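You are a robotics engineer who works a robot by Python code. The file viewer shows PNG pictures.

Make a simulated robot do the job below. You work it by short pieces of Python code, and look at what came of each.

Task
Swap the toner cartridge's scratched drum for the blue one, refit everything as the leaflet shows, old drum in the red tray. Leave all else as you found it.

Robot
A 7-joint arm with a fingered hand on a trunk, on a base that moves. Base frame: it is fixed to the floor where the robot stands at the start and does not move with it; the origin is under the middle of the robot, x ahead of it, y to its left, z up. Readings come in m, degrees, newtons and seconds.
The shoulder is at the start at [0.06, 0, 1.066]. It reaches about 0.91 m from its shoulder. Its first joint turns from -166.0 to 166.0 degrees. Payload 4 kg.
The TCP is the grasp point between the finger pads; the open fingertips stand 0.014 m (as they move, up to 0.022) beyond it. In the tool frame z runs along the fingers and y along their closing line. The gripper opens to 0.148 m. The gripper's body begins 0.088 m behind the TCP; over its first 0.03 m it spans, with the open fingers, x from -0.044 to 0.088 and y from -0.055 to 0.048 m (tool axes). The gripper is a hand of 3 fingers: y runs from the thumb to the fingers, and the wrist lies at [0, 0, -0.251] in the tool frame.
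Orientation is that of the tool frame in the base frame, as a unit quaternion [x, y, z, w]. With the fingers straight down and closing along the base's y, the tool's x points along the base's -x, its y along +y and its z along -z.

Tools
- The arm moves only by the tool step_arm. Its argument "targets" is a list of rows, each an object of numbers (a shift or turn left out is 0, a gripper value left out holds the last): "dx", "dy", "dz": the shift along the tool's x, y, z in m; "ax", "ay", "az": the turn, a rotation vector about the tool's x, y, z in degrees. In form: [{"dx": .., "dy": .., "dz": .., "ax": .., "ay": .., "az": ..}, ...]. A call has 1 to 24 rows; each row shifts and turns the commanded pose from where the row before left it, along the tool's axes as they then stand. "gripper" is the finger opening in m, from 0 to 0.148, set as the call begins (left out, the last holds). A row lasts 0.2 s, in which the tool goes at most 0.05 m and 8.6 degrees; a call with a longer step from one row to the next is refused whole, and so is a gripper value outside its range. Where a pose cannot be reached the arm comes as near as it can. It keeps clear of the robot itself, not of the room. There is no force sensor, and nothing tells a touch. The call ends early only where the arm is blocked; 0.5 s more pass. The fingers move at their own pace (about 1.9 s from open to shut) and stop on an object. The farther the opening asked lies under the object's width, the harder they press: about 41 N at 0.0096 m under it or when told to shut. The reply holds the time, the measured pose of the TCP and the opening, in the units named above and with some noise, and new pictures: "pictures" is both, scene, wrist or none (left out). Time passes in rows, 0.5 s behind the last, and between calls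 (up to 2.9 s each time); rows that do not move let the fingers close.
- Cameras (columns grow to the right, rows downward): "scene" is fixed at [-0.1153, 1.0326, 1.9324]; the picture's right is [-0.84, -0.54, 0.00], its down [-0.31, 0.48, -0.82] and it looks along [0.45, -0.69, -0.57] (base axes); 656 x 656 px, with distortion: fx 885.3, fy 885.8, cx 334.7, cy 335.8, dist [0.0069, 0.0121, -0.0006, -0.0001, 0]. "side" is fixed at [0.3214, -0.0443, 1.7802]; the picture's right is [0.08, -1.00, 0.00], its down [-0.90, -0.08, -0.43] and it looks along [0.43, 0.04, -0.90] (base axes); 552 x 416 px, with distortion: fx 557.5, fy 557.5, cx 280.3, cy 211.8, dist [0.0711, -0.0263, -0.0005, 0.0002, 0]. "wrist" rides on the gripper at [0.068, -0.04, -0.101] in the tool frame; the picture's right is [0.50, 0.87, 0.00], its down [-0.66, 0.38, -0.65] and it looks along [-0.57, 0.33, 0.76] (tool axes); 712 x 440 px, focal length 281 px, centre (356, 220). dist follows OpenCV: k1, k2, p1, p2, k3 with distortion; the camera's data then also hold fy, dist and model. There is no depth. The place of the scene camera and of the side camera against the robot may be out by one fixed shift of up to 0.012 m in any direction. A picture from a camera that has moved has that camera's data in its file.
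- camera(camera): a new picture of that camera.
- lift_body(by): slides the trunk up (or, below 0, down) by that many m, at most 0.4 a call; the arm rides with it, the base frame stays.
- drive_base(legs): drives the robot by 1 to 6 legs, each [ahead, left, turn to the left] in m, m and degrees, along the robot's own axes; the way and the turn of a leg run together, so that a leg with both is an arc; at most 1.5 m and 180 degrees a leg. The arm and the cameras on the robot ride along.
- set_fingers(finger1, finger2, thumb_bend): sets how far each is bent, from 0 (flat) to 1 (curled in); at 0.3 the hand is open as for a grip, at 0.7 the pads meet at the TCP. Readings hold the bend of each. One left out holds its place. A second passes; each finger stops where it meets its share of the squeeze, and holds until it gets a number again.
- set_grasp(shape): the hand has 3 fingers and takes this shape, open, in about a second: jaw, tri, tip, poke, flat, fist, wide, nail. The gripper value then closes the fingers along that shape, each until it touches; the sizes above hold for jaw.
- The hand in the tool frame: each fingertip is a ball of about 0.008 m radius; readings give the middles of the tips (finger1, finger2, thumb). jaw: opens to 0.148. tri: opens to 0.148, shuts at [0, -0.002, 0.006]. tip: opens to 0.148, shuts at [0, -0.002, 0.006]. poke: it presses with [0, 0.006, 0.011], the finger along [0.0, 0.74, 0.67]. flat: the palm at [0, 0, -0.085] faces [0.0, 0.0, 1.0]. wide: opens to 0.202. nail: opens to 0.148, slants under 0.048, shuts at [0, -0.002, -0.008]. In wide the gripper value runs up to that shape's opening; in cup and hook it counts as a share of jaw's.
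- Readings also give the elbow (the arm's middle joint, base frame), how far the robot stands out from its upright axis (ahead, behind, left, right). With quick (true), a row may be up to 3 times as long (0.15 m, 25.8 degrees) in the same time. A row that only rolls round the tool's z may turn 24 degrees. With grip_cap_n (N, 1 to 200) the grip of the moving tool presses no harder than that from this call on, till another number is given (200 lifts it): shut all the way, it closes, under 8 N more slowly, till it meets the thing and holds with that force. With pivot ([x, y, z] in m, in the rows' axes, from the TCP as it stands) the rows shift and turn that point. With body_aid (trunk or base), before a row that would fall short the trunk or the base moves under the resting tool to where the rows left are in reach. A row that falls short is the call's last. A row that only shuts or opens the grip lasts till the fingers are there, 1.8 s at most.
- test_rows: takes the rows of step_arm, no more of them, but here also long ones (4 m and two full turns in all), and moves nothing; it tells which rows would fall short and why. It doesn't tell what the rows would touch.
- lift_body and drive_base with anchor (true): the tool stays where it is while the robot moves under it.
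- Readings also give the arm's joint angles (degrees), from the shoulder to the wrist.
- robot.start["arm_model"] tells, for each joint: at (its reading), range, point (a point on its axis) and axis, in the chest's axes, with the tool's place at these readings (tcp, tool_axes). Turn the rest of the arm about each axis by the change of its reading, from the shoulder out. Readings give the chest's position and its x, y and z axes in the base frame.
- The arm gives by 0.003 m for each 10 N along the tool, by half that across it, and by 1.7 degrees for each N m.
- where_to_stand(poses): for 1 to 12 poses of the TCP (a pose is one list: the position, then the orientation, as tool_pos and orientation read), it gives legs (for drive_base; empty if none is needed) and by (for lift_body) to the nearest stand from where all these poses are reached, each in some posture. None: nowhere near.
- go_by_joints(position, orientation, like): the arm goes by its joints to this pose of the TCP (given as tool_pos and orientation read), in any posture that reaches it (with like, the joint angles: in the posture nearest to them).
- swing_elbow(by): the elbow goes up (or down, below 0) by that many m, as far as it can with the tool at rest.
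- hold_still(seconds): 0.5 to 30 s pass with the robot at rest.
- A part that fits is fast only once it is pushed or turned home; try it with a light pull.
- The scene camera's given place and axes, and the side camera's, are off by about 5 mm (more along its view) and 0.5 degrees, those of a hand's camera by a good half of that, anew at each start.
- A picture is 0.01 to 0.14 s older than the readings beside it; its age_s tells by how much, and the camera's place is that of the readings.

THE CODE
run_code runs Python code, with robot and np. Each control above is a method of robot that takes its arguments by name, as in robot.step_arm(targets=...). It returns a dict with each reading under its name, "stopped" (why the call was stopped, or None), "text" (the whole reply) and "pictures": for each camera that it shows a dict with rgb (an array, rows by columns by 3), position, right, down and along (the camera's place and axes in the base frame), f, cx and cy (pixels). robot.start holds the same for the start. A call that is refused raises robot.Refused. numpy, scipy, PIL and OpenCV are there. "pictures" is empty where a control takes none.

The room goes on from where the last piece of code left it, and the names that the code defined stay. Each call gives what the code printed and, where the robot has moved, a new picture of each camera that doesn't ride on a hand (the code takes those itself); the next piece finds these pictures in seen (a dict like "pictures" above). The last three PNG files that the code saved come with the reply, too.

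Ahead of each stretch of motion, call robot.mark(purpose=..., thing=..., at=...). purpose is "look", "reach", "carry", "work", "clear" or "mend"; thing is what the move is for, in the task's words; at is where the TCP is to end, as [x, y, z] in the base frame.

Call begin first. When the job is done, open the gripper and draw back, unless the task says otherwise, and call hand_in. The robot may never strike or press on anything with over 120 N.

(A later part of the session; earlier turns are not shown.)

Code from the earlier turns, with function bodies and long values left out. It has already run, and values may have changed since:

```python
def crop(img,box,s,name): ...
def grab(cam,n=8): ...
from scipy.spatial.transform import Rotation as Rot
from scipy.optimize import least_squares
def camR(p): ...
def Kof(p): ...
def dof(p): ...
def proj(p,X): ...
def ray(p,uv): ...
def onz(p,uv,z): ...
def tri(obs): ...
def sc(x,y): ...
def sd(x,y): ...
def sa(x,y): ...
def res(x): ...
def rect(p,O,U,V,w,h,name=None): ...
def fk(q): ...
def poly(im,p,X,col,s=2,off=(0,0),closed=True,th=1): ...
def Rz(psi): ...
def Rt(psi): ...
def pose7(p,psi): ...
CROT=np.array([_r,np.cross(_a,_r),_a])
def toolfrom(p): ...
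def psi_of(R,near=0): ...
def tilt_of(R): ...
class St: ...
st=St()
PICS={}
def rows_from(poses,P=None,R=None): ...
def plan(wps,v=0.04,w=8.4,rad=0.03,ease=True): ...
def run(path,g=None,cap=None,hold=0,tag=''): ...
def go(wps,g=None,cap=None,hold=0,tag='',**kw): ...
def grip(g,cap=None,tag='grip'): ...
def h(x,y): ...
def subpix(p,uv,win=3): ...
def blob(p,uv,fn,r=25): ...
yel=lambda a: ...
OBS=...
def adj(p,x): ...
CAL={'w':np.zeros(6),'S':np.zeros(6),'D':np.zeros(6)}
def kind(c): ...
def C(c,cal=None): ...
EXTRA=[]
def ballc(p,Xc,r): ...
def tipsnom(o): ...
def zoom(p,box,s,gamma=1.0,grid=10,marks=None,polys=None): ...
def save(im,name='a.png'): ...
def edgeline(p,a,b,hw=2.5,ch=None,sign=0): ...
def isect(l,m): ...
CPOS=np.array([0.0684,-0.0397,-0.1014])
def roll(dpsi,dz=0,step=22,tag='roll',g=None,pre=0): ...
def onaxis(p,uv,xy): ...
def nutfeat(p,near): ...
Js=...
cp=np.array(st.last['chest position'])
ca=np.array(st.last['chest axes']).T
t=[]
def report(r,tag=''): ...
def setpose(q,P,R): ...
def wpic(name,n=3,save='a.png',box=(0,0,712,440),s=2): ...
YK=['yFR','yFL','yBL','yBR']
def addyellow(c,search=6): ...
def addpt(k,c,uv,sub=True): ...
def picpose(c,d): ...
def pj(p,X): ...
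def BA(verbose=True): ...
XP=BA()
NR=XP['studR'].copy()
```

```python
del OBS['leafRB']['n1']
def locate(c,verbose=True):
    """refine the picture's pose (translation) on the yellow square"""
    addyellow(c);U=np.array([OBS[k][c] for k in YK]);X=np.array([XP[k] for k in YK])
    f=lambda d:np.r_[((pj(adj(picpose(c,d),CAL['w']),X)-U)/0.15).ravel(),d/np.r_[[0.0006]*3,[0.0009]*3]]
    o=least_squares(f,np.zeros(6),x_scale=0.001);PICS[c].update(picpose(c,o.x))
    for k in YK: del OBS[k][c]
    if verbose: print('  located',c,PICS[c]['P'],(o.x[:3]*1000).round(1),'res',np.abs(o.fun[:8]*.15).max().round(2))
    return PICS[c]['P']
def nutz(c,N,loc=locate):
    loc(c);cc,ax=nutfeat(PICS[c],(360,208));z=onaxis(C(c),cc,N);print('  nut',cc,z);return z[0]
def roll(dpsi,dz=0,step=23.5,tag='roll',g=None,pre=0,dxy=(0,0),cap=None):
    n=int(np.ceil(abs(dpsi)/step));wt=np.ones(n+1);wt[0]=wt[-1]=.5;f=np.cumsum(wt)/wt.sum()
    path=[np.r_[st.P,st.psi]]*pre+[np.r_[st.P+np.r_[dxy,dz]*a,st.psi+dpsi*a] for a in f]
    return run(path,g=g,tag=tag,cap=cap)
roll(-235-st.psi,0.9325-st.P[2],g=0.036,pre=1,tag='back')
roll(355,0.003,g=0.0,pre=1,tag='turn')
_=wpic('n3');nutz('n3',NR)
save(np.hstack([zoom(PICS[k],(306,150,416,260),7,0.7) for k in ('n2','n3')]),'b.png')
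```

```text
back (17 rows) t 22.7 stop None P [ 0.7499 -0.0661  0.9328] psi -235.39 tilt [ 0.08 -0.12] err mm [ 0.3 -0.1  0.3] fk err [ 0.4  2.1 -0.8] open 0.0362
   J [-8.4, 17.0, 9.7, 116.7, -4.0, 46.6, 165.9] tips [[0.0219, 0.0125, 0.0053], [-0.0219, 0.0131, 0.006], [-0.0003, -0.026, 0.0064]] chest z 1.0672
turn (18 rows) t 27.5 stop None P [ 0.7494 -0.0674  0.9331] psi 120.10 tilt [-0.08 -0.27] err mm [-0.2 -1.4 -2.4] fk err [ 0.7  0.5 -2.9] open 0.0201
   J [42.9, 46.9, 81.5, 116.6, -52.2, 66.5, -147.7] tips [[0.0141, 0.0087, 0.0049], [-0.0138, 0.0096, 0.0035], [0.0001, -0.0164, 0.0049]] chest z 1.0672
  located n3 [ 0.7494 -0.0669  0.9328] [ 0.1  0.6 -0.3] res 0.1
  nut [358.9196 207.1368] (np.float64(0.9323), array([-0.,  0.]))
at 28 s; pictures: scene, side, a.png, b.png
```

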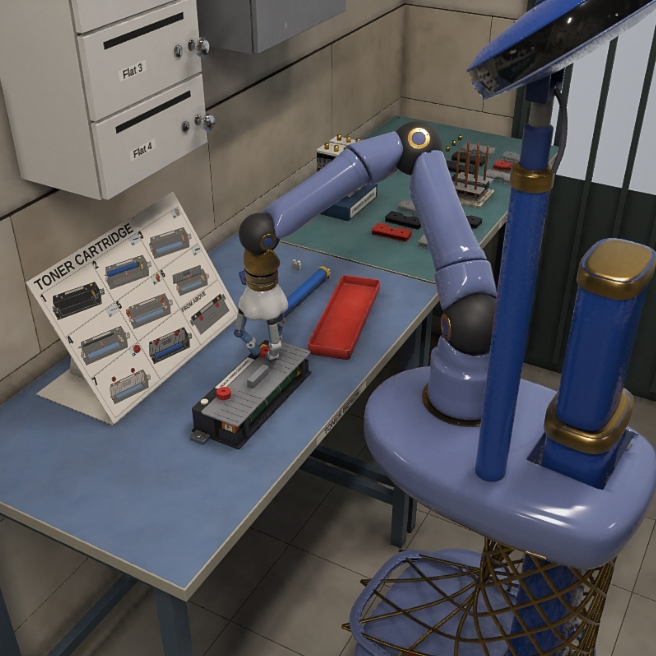

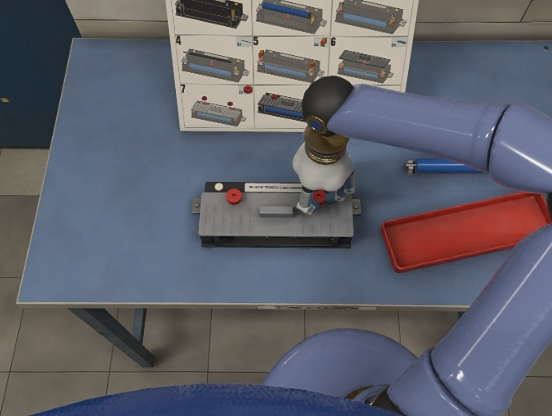

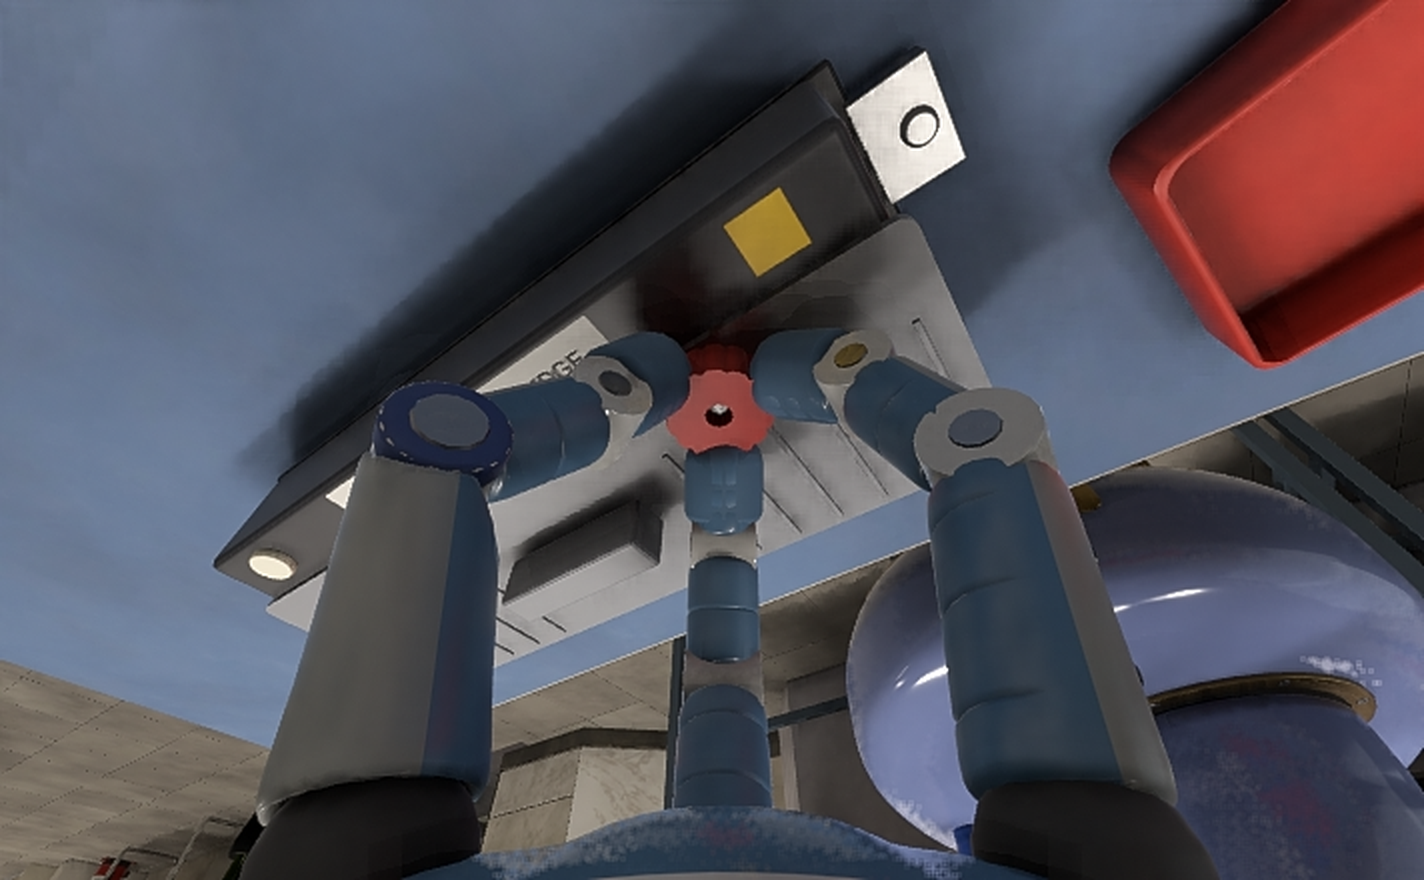

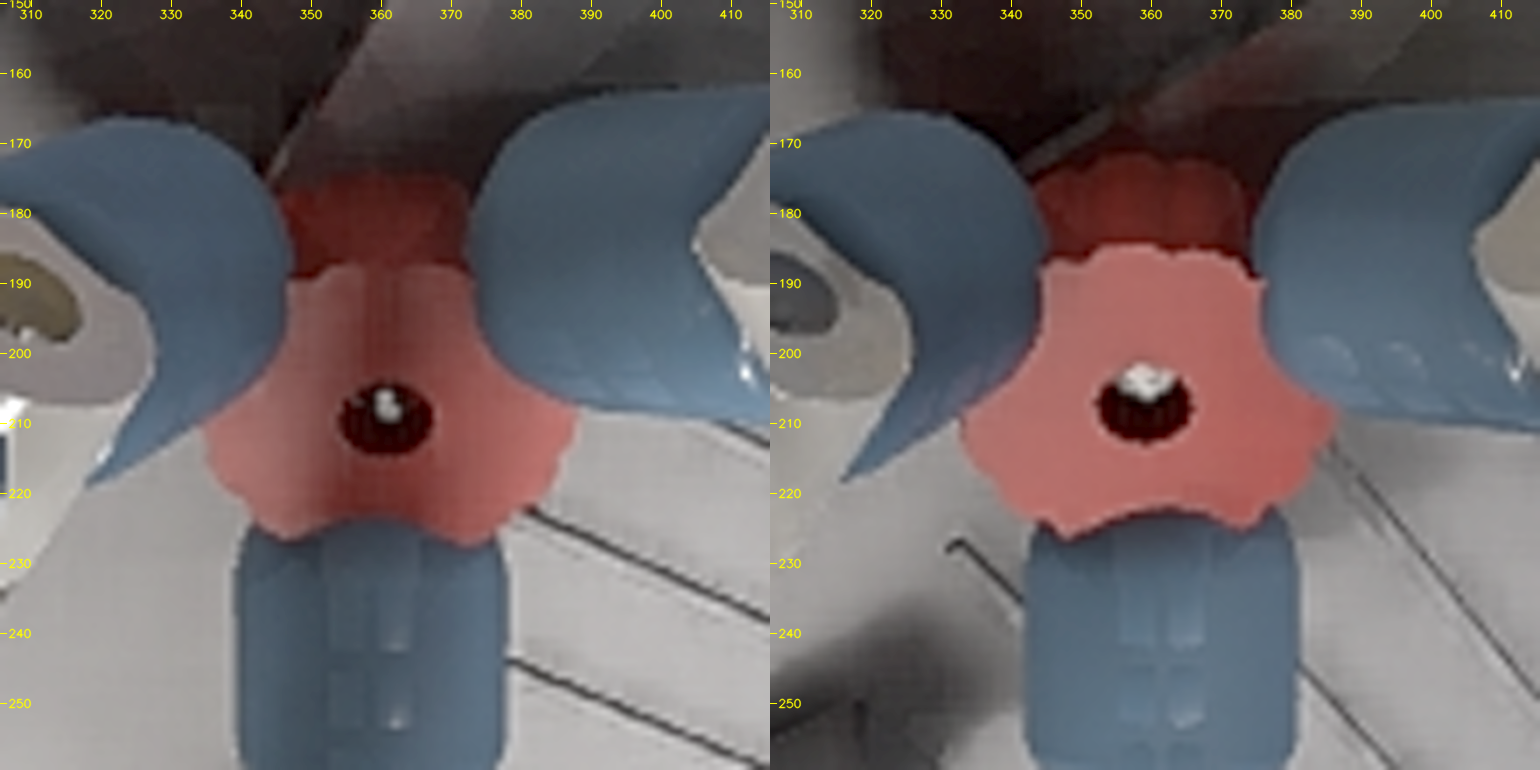

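```python
zt=0.9323;turnsR=680
for i in range(3):
    roll(-235-st.psi,zt+0.0012-st.P[2],g=0.036,pre=1,tag='back')
    roll(367,0.003,g=0.0,pre=1,tag='turn');turnsR+=367
    c='n%d'%(4+i);_=wpic(c,save=None);z=nutz(c,NR);d=z-zt;zt=z;print('rise',d,'total deg',turnsR)
    if d>0.0019 or d<0.0005 or st.last['stopped']: break
save(np.hstack([zoom(PICS[k],(306,150,416,260),7,0.7) for k in ('n3',c)]),'b.png')
```

```text
back (18 rows) t 32.4 stop None P [ 0.7497 -0.0659  0.9341] psi -235.20 tilt [-0.35  0.13] err mm [0.2 0.1 0.6] fk err [0.8 1.9 1. ] open 0.0371
   J [-8.6, 16.9, 9.2, 116.2, -3.3, 47.4, 165.0] tips [[0.0235, 0.0128, 0.0056], [-0.0215, 0.0131, 0.0057], [0.0002, -0.0265, 0.006]] chest z 1.0666
turn (18 rows) t 37.3 stop None P [ 0.7513 -0.0665  0.9339] psi 132.17 tilt [0.15 0.05] err mm [ 1.7 -0.5 -2.6] fk err [ 1.2  1.3 -1.2] open 0.0213
   J [43.6, 49.1, 83.8, 116.5, -54.0, 68.5, -158.5] tips [[0.014, 0.0076, 0.0048], [-0.016, 0.0099, 0.0046], [0.0001, -0.0146, 0.0037]] chest z 1.0666
  located n4 [ 0.7512 -0.0664  0.9342] [-0.1  0.1  0.4] res 0.18
  nut [360.7478 208.8456] (np.float64(0.9332), array([-0.1,  0. ]))
rise 0.0009000000000000119 total deg 1047
back (18 rows) t 42.3 stop None P [ 0.7485 -0.0654  0.9356] psi -235.41 tilt [-0.11  0.07] err mm [-1.   0.6  1.2] fk err [0.4 1.4 1.2] open 0.0363
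   J [-9.4, 16.5, 8.3, 116.5, -3.1, 47.2, 165.0] tips [[0.0225, 0.013, 0.006], [-0.0216, 0.0127, 0.0058], [0.0003, -0.0251, 0.0053]] chest z 1.0667
turn (18 rows) t 46.7 stop None P [ 0.7489 -0.0669  0.9352] psi 132.34 tilt [-0.05  0.08] err mm [-0.7 -0.8 -2.2] fk err [-0.5  1.5 -1.6] open 0.0197
   J [43.7, 48.3, 83.4, 116.7, -53.1, 67.8, -159.2] tips [[0.0153, 0.0081, 0.0051], [-0.0125, 0.0095, 0.005], [0.0004, -0.0175, 0.0048]] chest z 1.0668
  located n5 [ 0.7487 -0.0664  0.9355] [-0.2  0.5  0.3] res 0.09
  nut [359.0816 204.8369] (np.float64(0.9344), array([ 0., -0.]))
rise 0.0011999999999999789 total deg 1414
back (18 rows) t 51.5 stop None P [ 0.7501 -0.0662  0.9371] psi -235.35 tilt [-0.21  0.16] err mm [ 0.5 -0.2  1.5] fk err [1.  1.4 1.9] open 0.0375
   J [-9.9, 16.4, 7.6, 116.2, -2.6, 47.6, 164.5] tips [[0.0219, 0.0133, 0.006], [-0.0228, 0.0121, 0.006], [-0.0002, -0.0256, 0.005]] chest z 1.0666
turn (18 rows) t 56.4 stop None P [ 0.7497 -0.0656  0.9404] psi 132.45 tilt [-0.18  0.03] err mm [0.1 0.4 1.8] fk err [1.1 2.  1.2] open 0.0007
   J [43.4, 47.9, 83.4, 115.9, -52.4, 68.4, -159.8] tips [[0.0033, 0.0024, 0.0042], [-0.0037, 0.0021, 0.0048], [0.0001, -0.0058, 0.0035]] chest z 1.067
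  located n6 [ 0.75   -0.0656  0.9402] [ 0.3 -0.  -0.2] res 0.08
  nut [359.5 207.5] (np.float64(0.9399), array([ 1.9, -0. ]))
rise 0.005499999999999949 total deg 1781
at 56 s; pictures: scene, side, b.png
```

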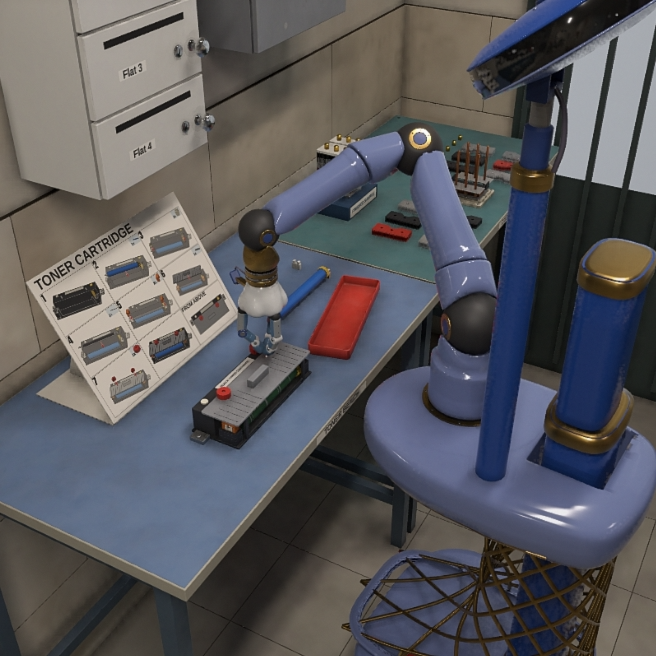

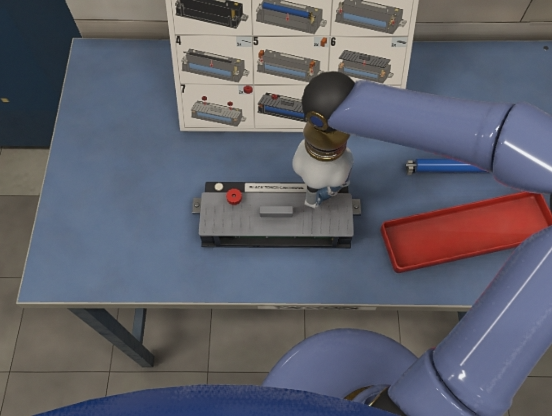

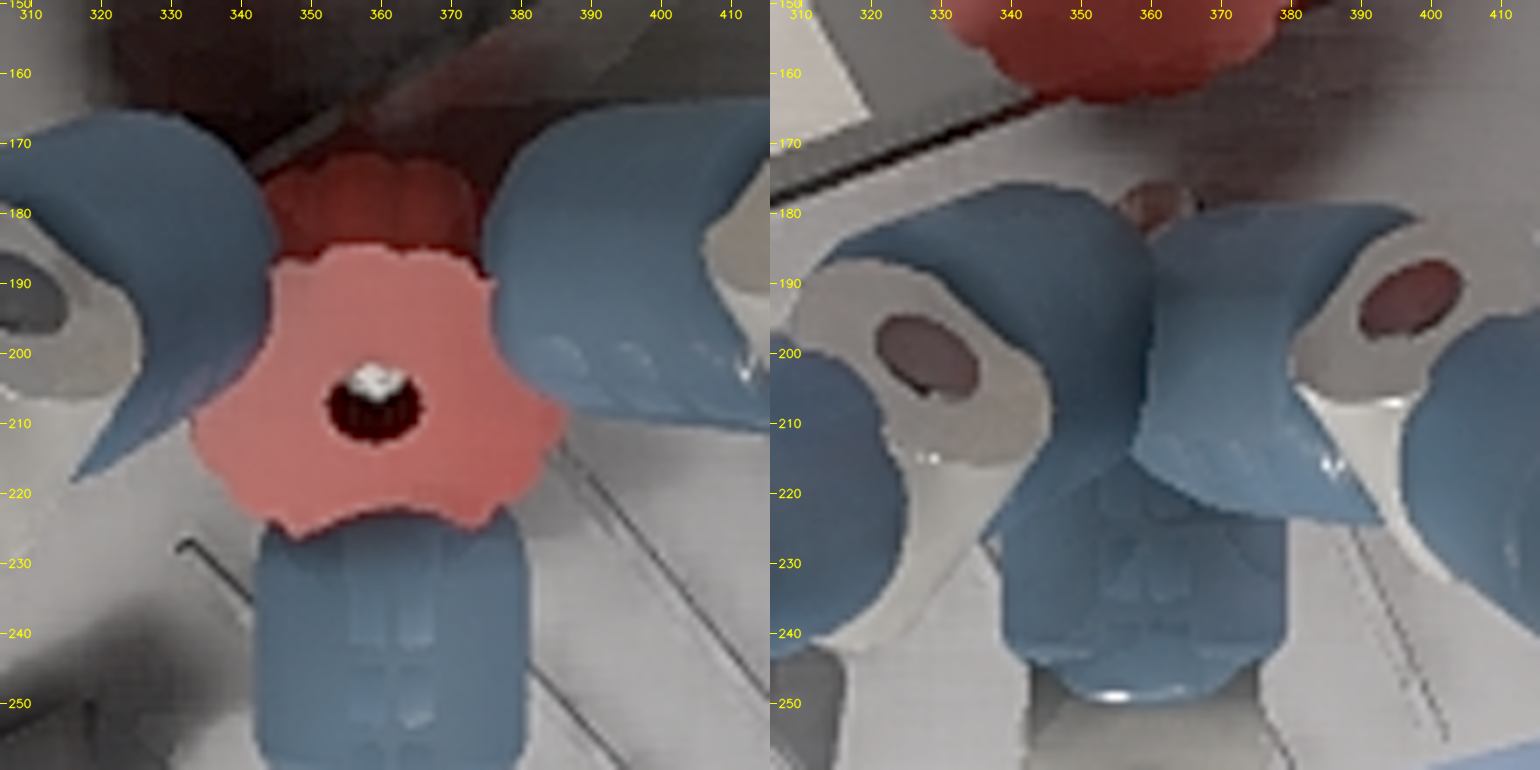

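```python
crop(PICS['n6']['rgb'],(0,0,712,440),2,'a.png')
S1=grab('scene',6);PICS['S1']=S1
save(zoom(S1,(220,300,320,390),10),'b.png')
save(zoom(PICS['n6'],(280,80,440,220),8,0.8),'c.png')
```

```text
at 56 s; pictures: a.png, b.png, c.png
```

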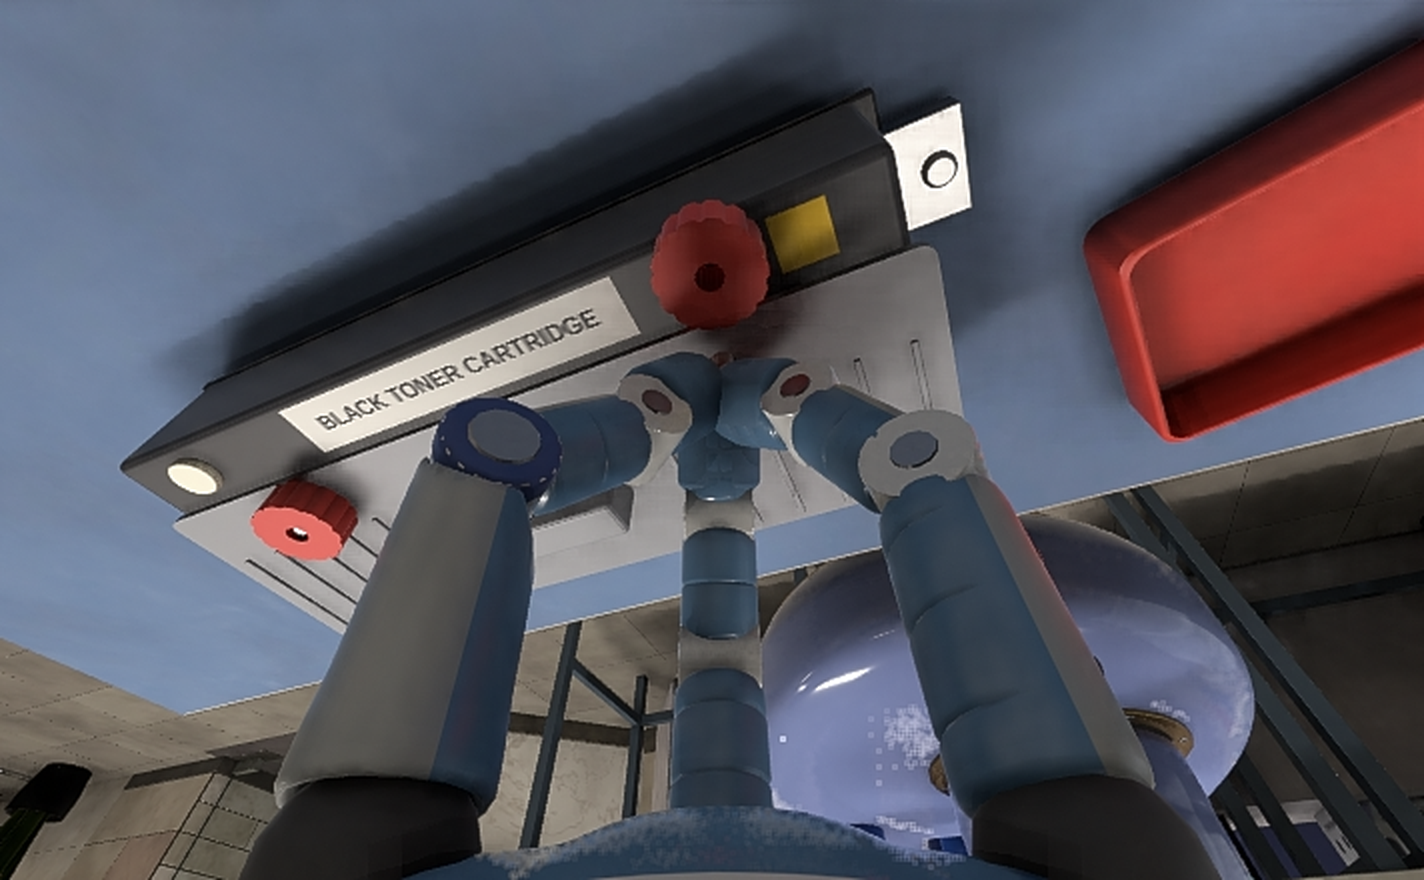

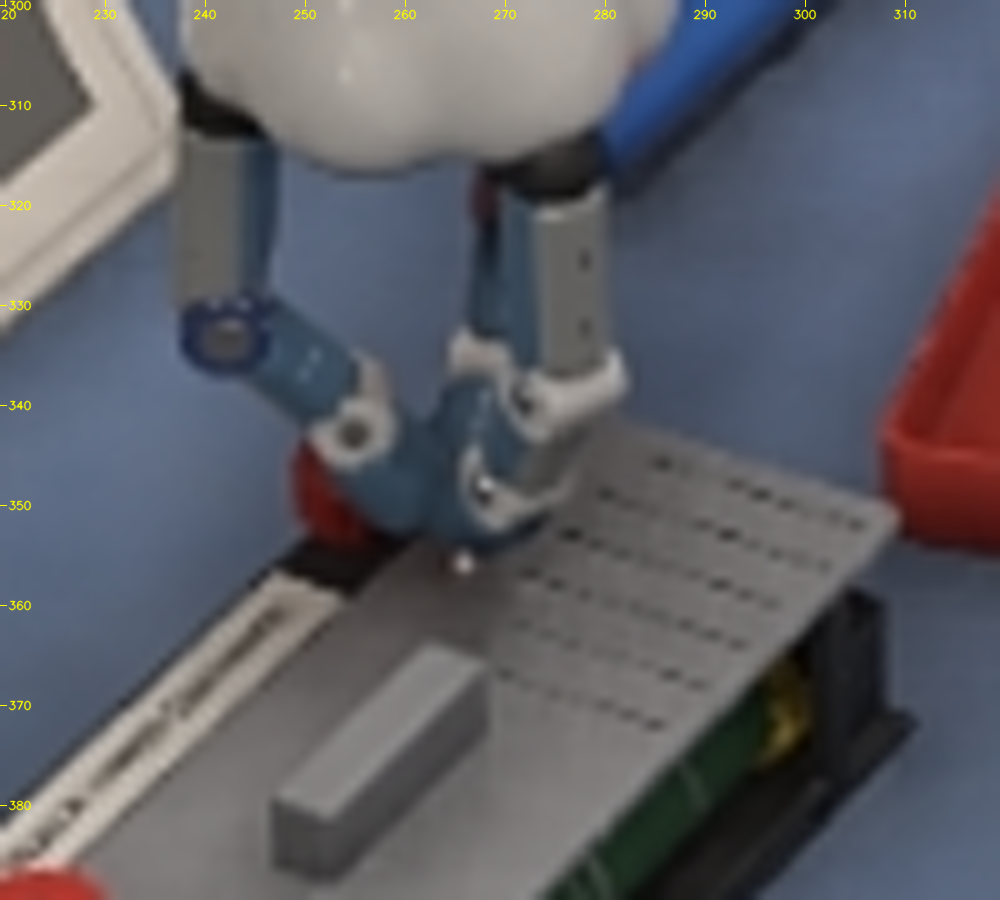

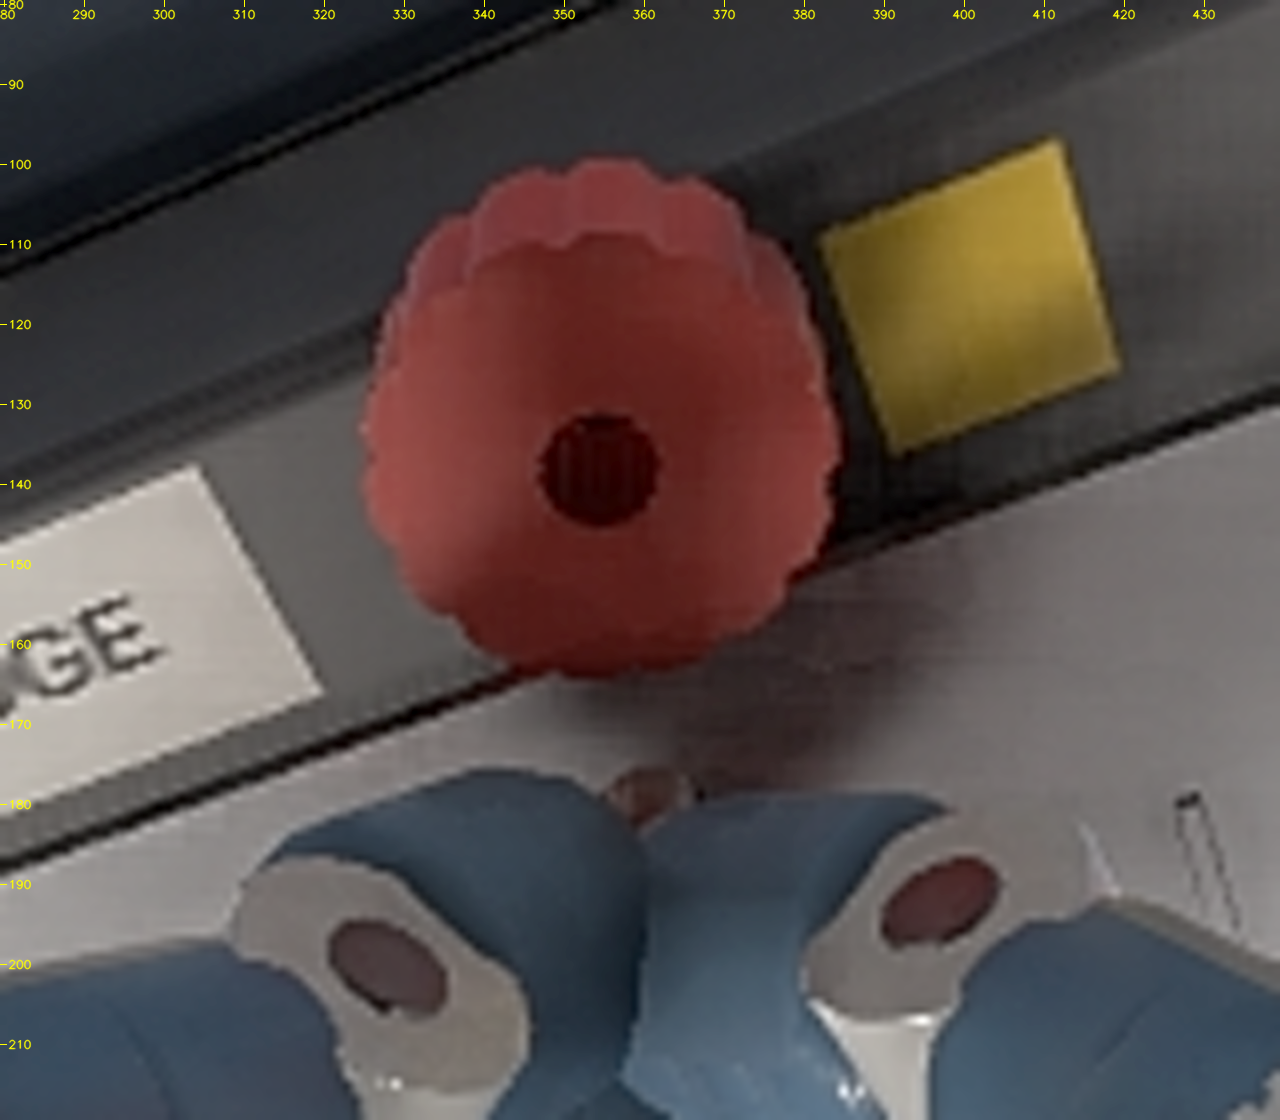

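```python
q=grab('wrist',3);print(np.abs(q['rgb'].astype(float)-PICS['n6']['rgb'])[90:170,320:390].mean(), q['position'],PICS['n6']['position'])
p=C('n6')
for z in (0.9265,0.928,0.93): print(onz(p,(354.5,138.2),z), np.linalg.norm(onz(p,(325,138),z)-onz(p,(384,138),z)))
print('cover back edge',onz(p,(280,188.5),0.918),onz(p,(440,130.5),0.918))
print('hopper back edge',onz(p,(280,139),0.914),onz(p,(430,83),0.914))
print('stud base',onaxis(p,(361,180),NR))
p4=C('w4');print('nut dia',np.linalg.norm(onz(p4,h(668,352),0.9302)-onz(p4,h(763,352),0.9302)))
save(zoom(q,(280,80,440,220),8,0.8),'c.png')
```

```text
0.5342261904761905 [ 0.8253 -0.0891  1.0423] [ 0.8258 -0.0894  1.0414]
[ 0.7776 -0.0719  0.9265] 0.026417750724280493
[ 0.7783 -0.0721  0.928 ] 0.026084698159559737
[ 0.7792 -0.0724  0.93  ] 0.025640628073265455
cover back edge [ 0.7586 -0.0227  0.918 ] [ 0.7654 -0.1101  0.918 ]
hopper back edge [ 0.783  -0.0346  0.914 ] [ 0.7864 -0.1092  0.914 ]
stud base (np.float64(0.9159), array([-0.,  0.]))
nut dia 0.026038643962280932
at 56 s; pictures: c.png
```

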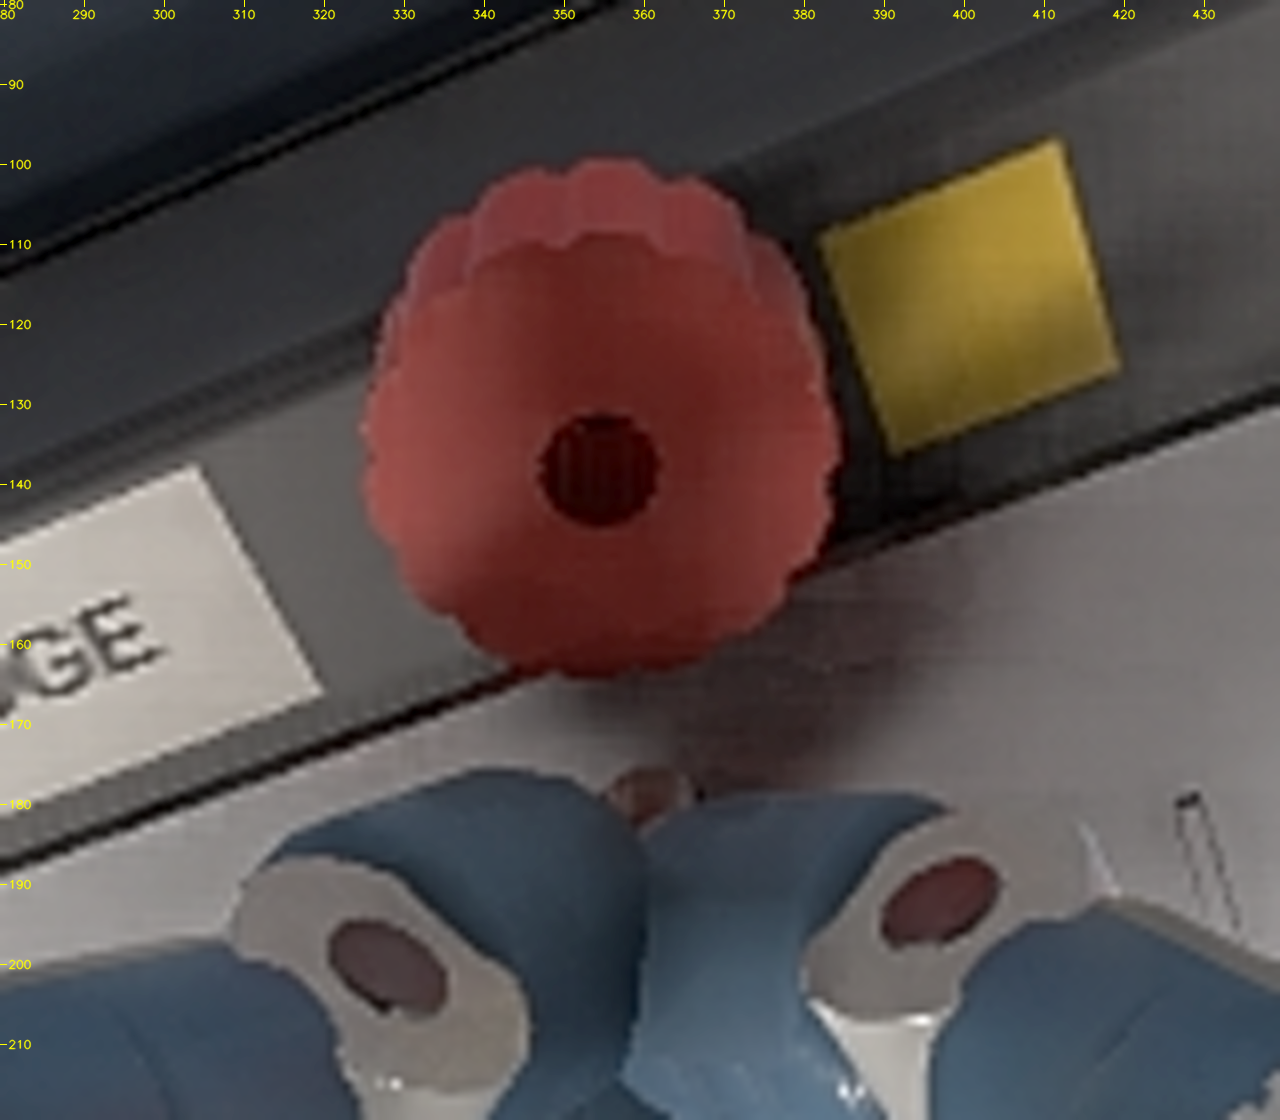

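```python
robot.mark(purpose="mend",thing="right red nut that slipped onto the cartridge top",at=[0.778,-0.072,0.930])
go([((0.752,-0.0665,0.953),125),((0.778,-0.072,0.950),94.6)],g=0.038,v=0.012,rad=0.01)
_=wpic('m1',box=(206,90,506,330),s=4)
try: locate('m1')
except Exception as e: print(e)
cc,ax=nutfeat(PICS['m1'],proj(C('m1'),[0.778,-0.072,0.927])[0]);print(cc,ax)
print(tri([(C('m1'),cc),(C('n6'),(354.5,138.2))]))
```

```text
(6 rows) t 58.2 stop None P [ 0.7785 -0.0718  0.9508] psi 94.52 tilt [-0.22 -0.15] err mm [0.5 0.2 0.8] fk err [0.6 0.9 1.8] open 0.037
   J [40.2, 42.5, 76.0, 109.6, -45.6, 66.6, -130.9] tips [[0.0232, 0.0129, 0.0056], [-0.0228, 0.0134, 0.0056], [-0.0005, -0.0267, 0.0058]] chest z 1.0657
  located m1 [ 0.7783 -0.0724  0.9514] [-0.2 -0.6  0.6] res 0.31
[359.2744 180.1375] [ 9.8672 10.9174]
(array([ 0.778 , -0.072 ,  0.9274]), [array([0., 0.]), array([-0., -0.])])
at 58 s; pictures: scene, side, a.png
```

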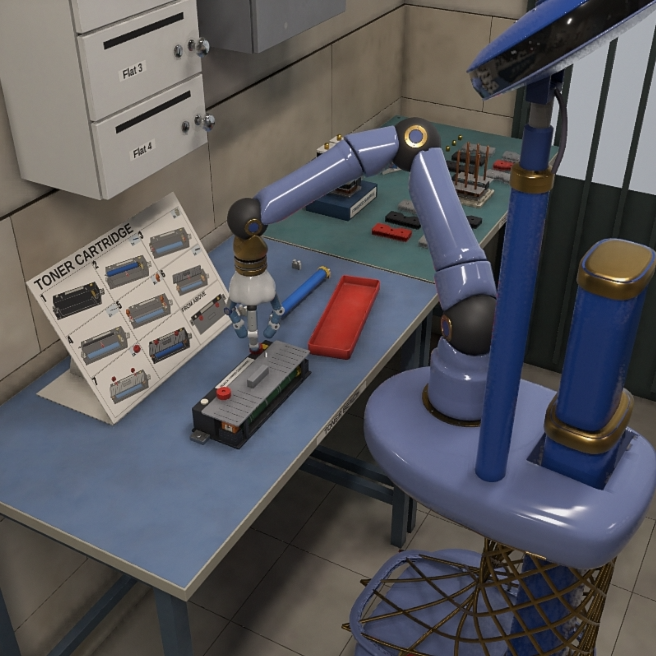

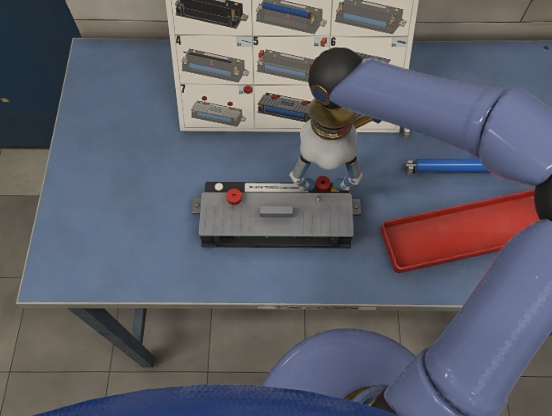

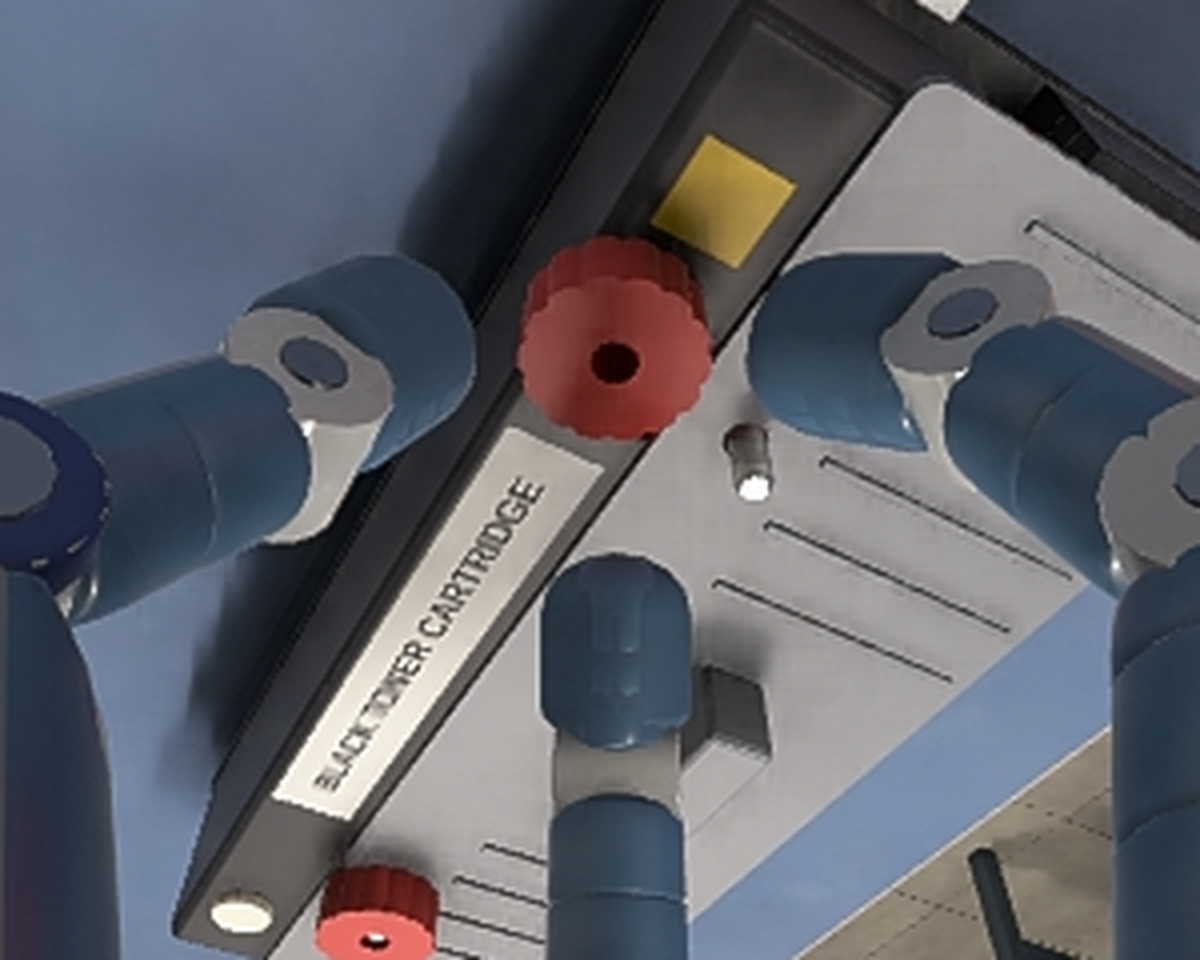

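```python
go([((0.7778,-0.0718,0.9288),94.6)],g=0.033,v=0.009)
grip(0.019,cap=10)
_=wpic('m2',box=(206,90,506,330),s=4)
```

```text
(3 rows) t 59.3 stop None P [ 0.7774 -0.0712  0.9308] psi 94.63 tilt [-0.2 -0.1] err mm [-0.4  0.6  2. ] fk err [0.5 1.7 2.5] open 0.0321
   J [38.7, 43.8, 73.6, 111.0, -47.7, 64.1, -129.5] tips [[0.0223, 0.0124, 0.0063], [-0.0203, 0.012, 0.0058], [-0.0004, -0.0256, 0.0062]] chest z 1.0657
grip t 60.4 stop None P [ 0.7775 -0.0713  0.9308] psi 94.63 tilt [-0.18 -0.09] err mm [-0.3  0.5  2. ] fk err [0.3 1.3 1.6] open 0.0183
   J [38.8, 43.8, 73.6, 111.1, -47.7, 64.0, -129.5] tips [[0.0146, 0.0085, 0.0044], [-0.0124, 0.007, 0.004], [0.0006, -0.0151, 0.0046]] chest z 1.0657
at 60 s; pictures: scene, side, a.png
```

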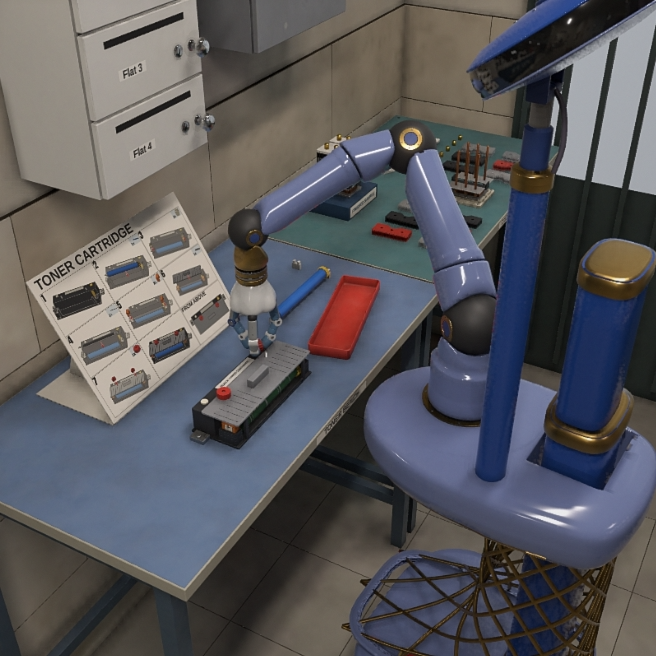

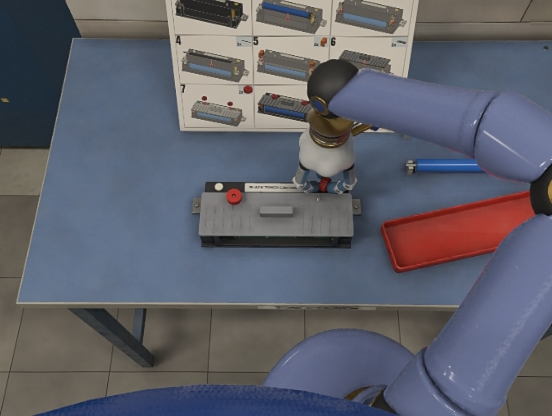

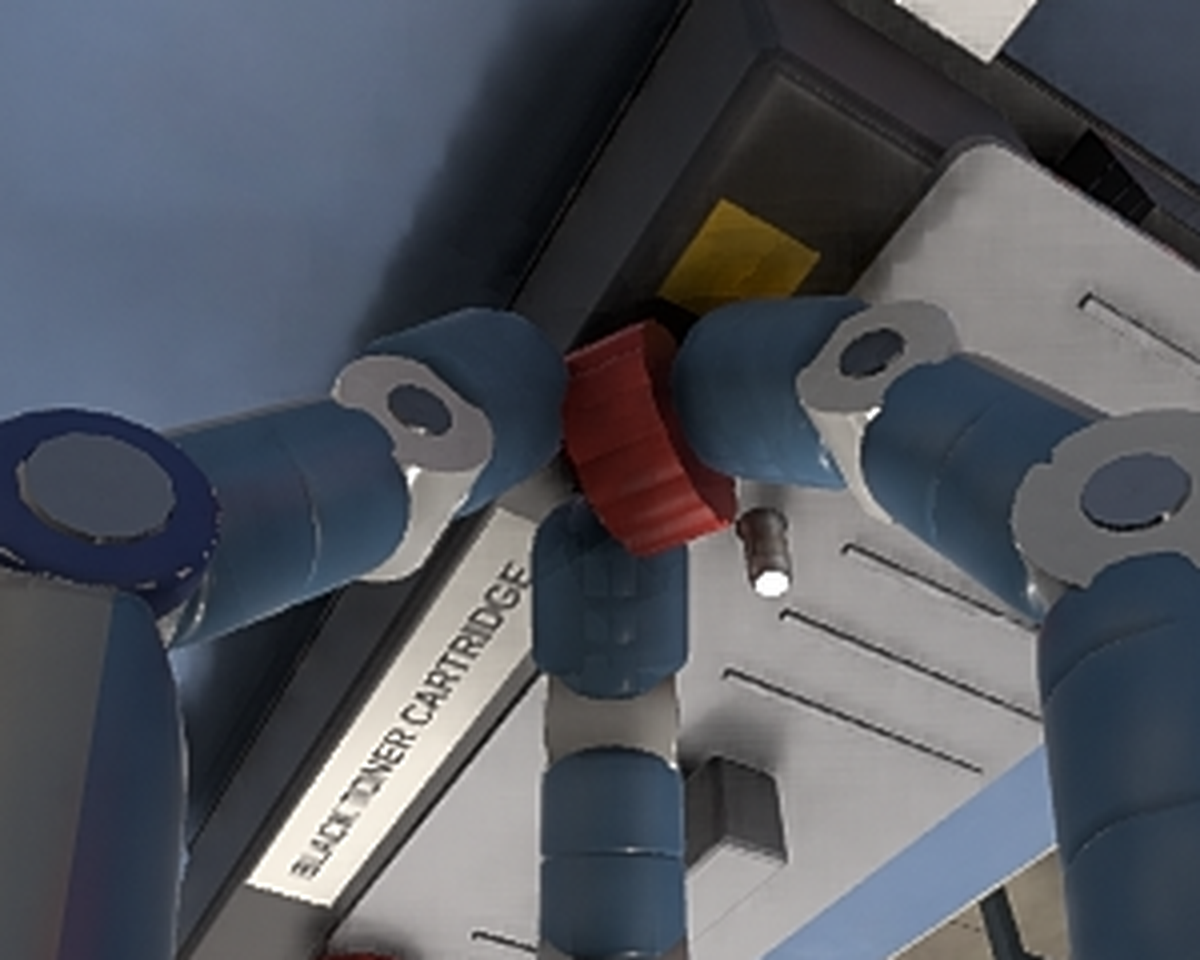

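```python
bl=lambda g:g[...,2]-g[...,0]
E={'w1':(h(620,145),h(960,317)),'w2':(h(428,5),h(262,322)),'w3':(h(10,40),h(330,317)),'w4':(h(480,630),h(680,575)),'n1':(h(10,45),h(250,372)),'n2':(h(1100,452),h(1400,226)),'n6':(h(1000,500),h(1400,423))}
LL={}
for c,(a,b) in E.items():
    l=edgeline(PICS[c],a,b,3,bl);LL[c]=[np.array(u)-l[:2]*(l@[*u,1]) for u in (a,b)]
for z in (0.856,0.860,0.864,0.868):
    out=[]
    for c,us in LL.items():
        out+= [ (lambda X:X[0]+X[1]*0.0785)(onz(C(c),u,z)) for u in us]
    print(z,np.array(out),np.std(out))
save(np.hstack([zoom(PICS['w3'],(590,115,650,160),12),zoom(PICS['w2'],(400,225,445,270),12)]),'a.png')
save(zoom(PICS['m2'],(320,150,410,245),11,0.7),'b.png')
```

```text
0.856 [0.5778 0.5794 0.5743 0.5746 0.5696 0.5642 0.5672 0.5678 0.56   0.5626 0.5661 0.5689 0.5781 0.5663] 0.005885213664982929
0.86 [0.5766 0.5783 0.5753 0.5756 0.5733 0.5679 0.5721 0.5727 0.5642 0.5668 0.571  0.5737 0.5833 0.5717] 0.004687583382925756
0.864 [0.5755 0.5771 0.5763 0.5766 0.5769 0.5716 0.577  0.5776 0.5684 0.5709 0.5759 0.5785 0.5884 0.5771] 0.004392533520426364
0.868 [0.5743 0.5759 0.5773 0.5776 0.5805 0.5753 0.5819 0.5825 0.5726 0.5751 0.5808 0.5834 0.5936 0.5825] 0.005157371244254611
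at 60 s; pictures: a.png, b.png
```

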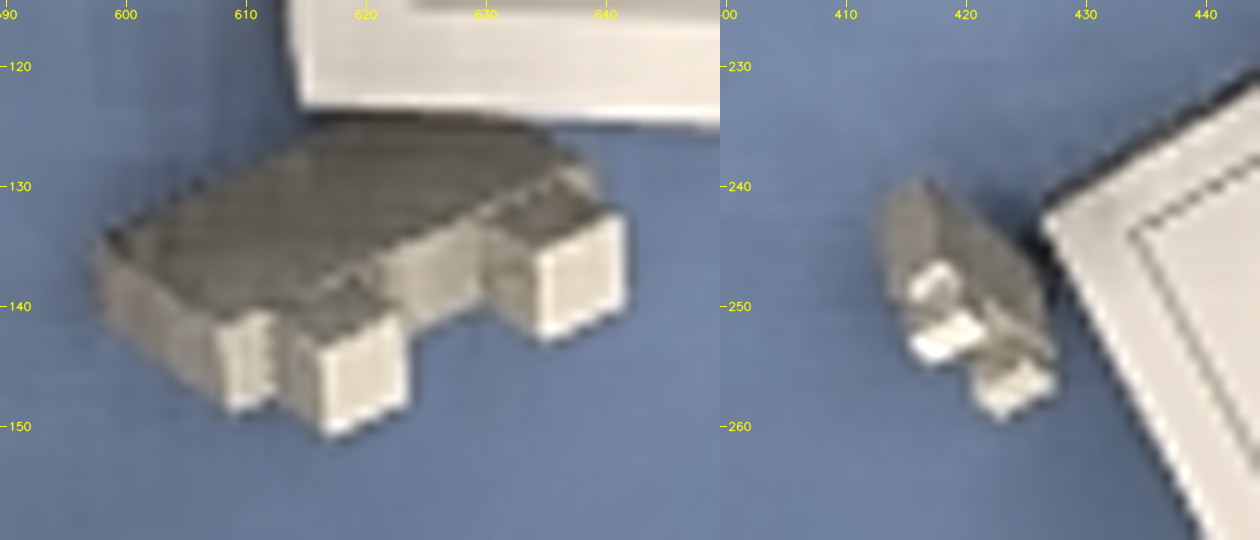

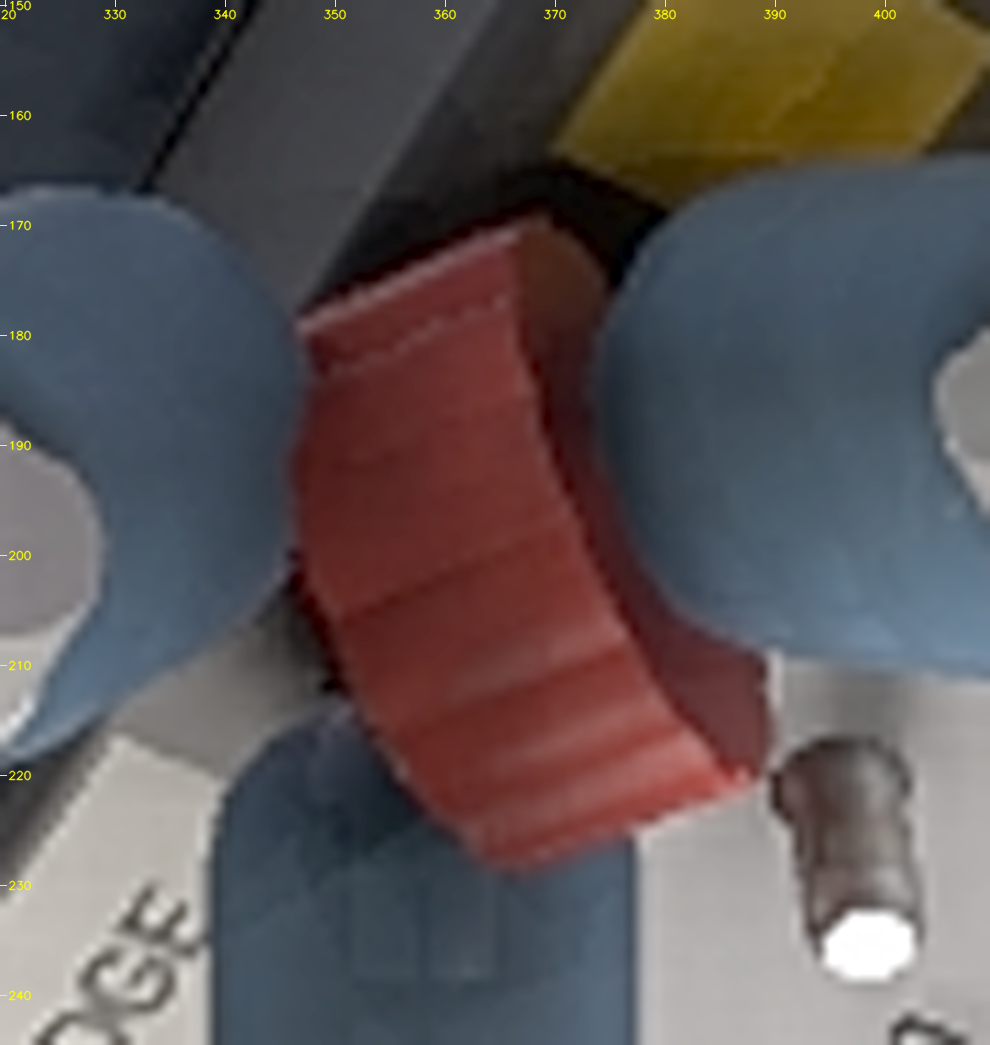

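```python
ZT=0.8635
def circ(c,a,r,n=90):
    a=np.array(a,float);a/=np.linalg.norm(a);u=np.cross(a,[0.13,0.21,1]) ;u/=np.linalg.norm(u);v=np.cross(a,u);t=np.linspace(0,2*np.pi,n)
    return c+r*(np.outer(np.cos(t),u)+np.outer(np.sin(t),v))
def d2poly(Q,u):
    a,b=Q[:-1],Q[1:];d=b-a;t=np.clip(((u-a)*d).sum(1)/np.maximum((d*d).sum(1),1e-12),0,1);return np.linalg.norm(a+t[:,None]*d-u,axis=1).min()
p=C('m2')
A_=[(369,169),(366.5,177),(370,195),(376,208),(384,219),(388.5,219.5),(389.5,209),(375,175)];B_=[(346.5,179),(346,190),(349,204),(356,218),(364,228)]
def axof(x): return np.array([np.cos(x[3])*np.cos(x[4]),np.sin(x[3])*np.cos(x[4]),np.sin(x[4])])
def f(x):
    a=p['R']@axof(x);c=p['P']+p['R']@x[:3]
    QA=pj(p,circ(c+a*x[5]/2,a,0.0128));QB=pj(p,circ(c-a*x[5]/2,a,0.0128))
    return np.r_[[d2poly(QA,np.array(u)) for u in A_],[d2poly(QB,np.array(u)) for u in B_],(x[5]-0.013)/0.001]
o=least_squares(f,[0.002,0.001,0.004,np.radians(30),0,0.013],x_scale=[1e-3]*3+[.05,.05,1e-3]);x=o.x
print(x[:3],np.degrees(x[3:5]),x[5],o.fun.round(1),p['P']+p['R']@x[:3])
a=p['R']@axof(x);c=p['P']+p['R']@x[:3]
save(zoom(p,(320,150,410,245),11,0.7,polys=[(circ(c+a*x[5]/2,a,0.0128),(0,255,0)),(circ(c-a*x[5]/2,a,0.0128),(255,255,0))]),'b.png')
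```

```text
[0.0039 0.0026 0.0035] [31.8223 -3.1309] 0.010977730663223705 [ 0.5  0.1  0.6  0.3  0.1  0.1  0.3  0.5  0.4  0.7  0.3  0.6  0.7 -2. ] [ 0.7753 -0.0754  0.9273]
at 60 s; pictures: b.png
```

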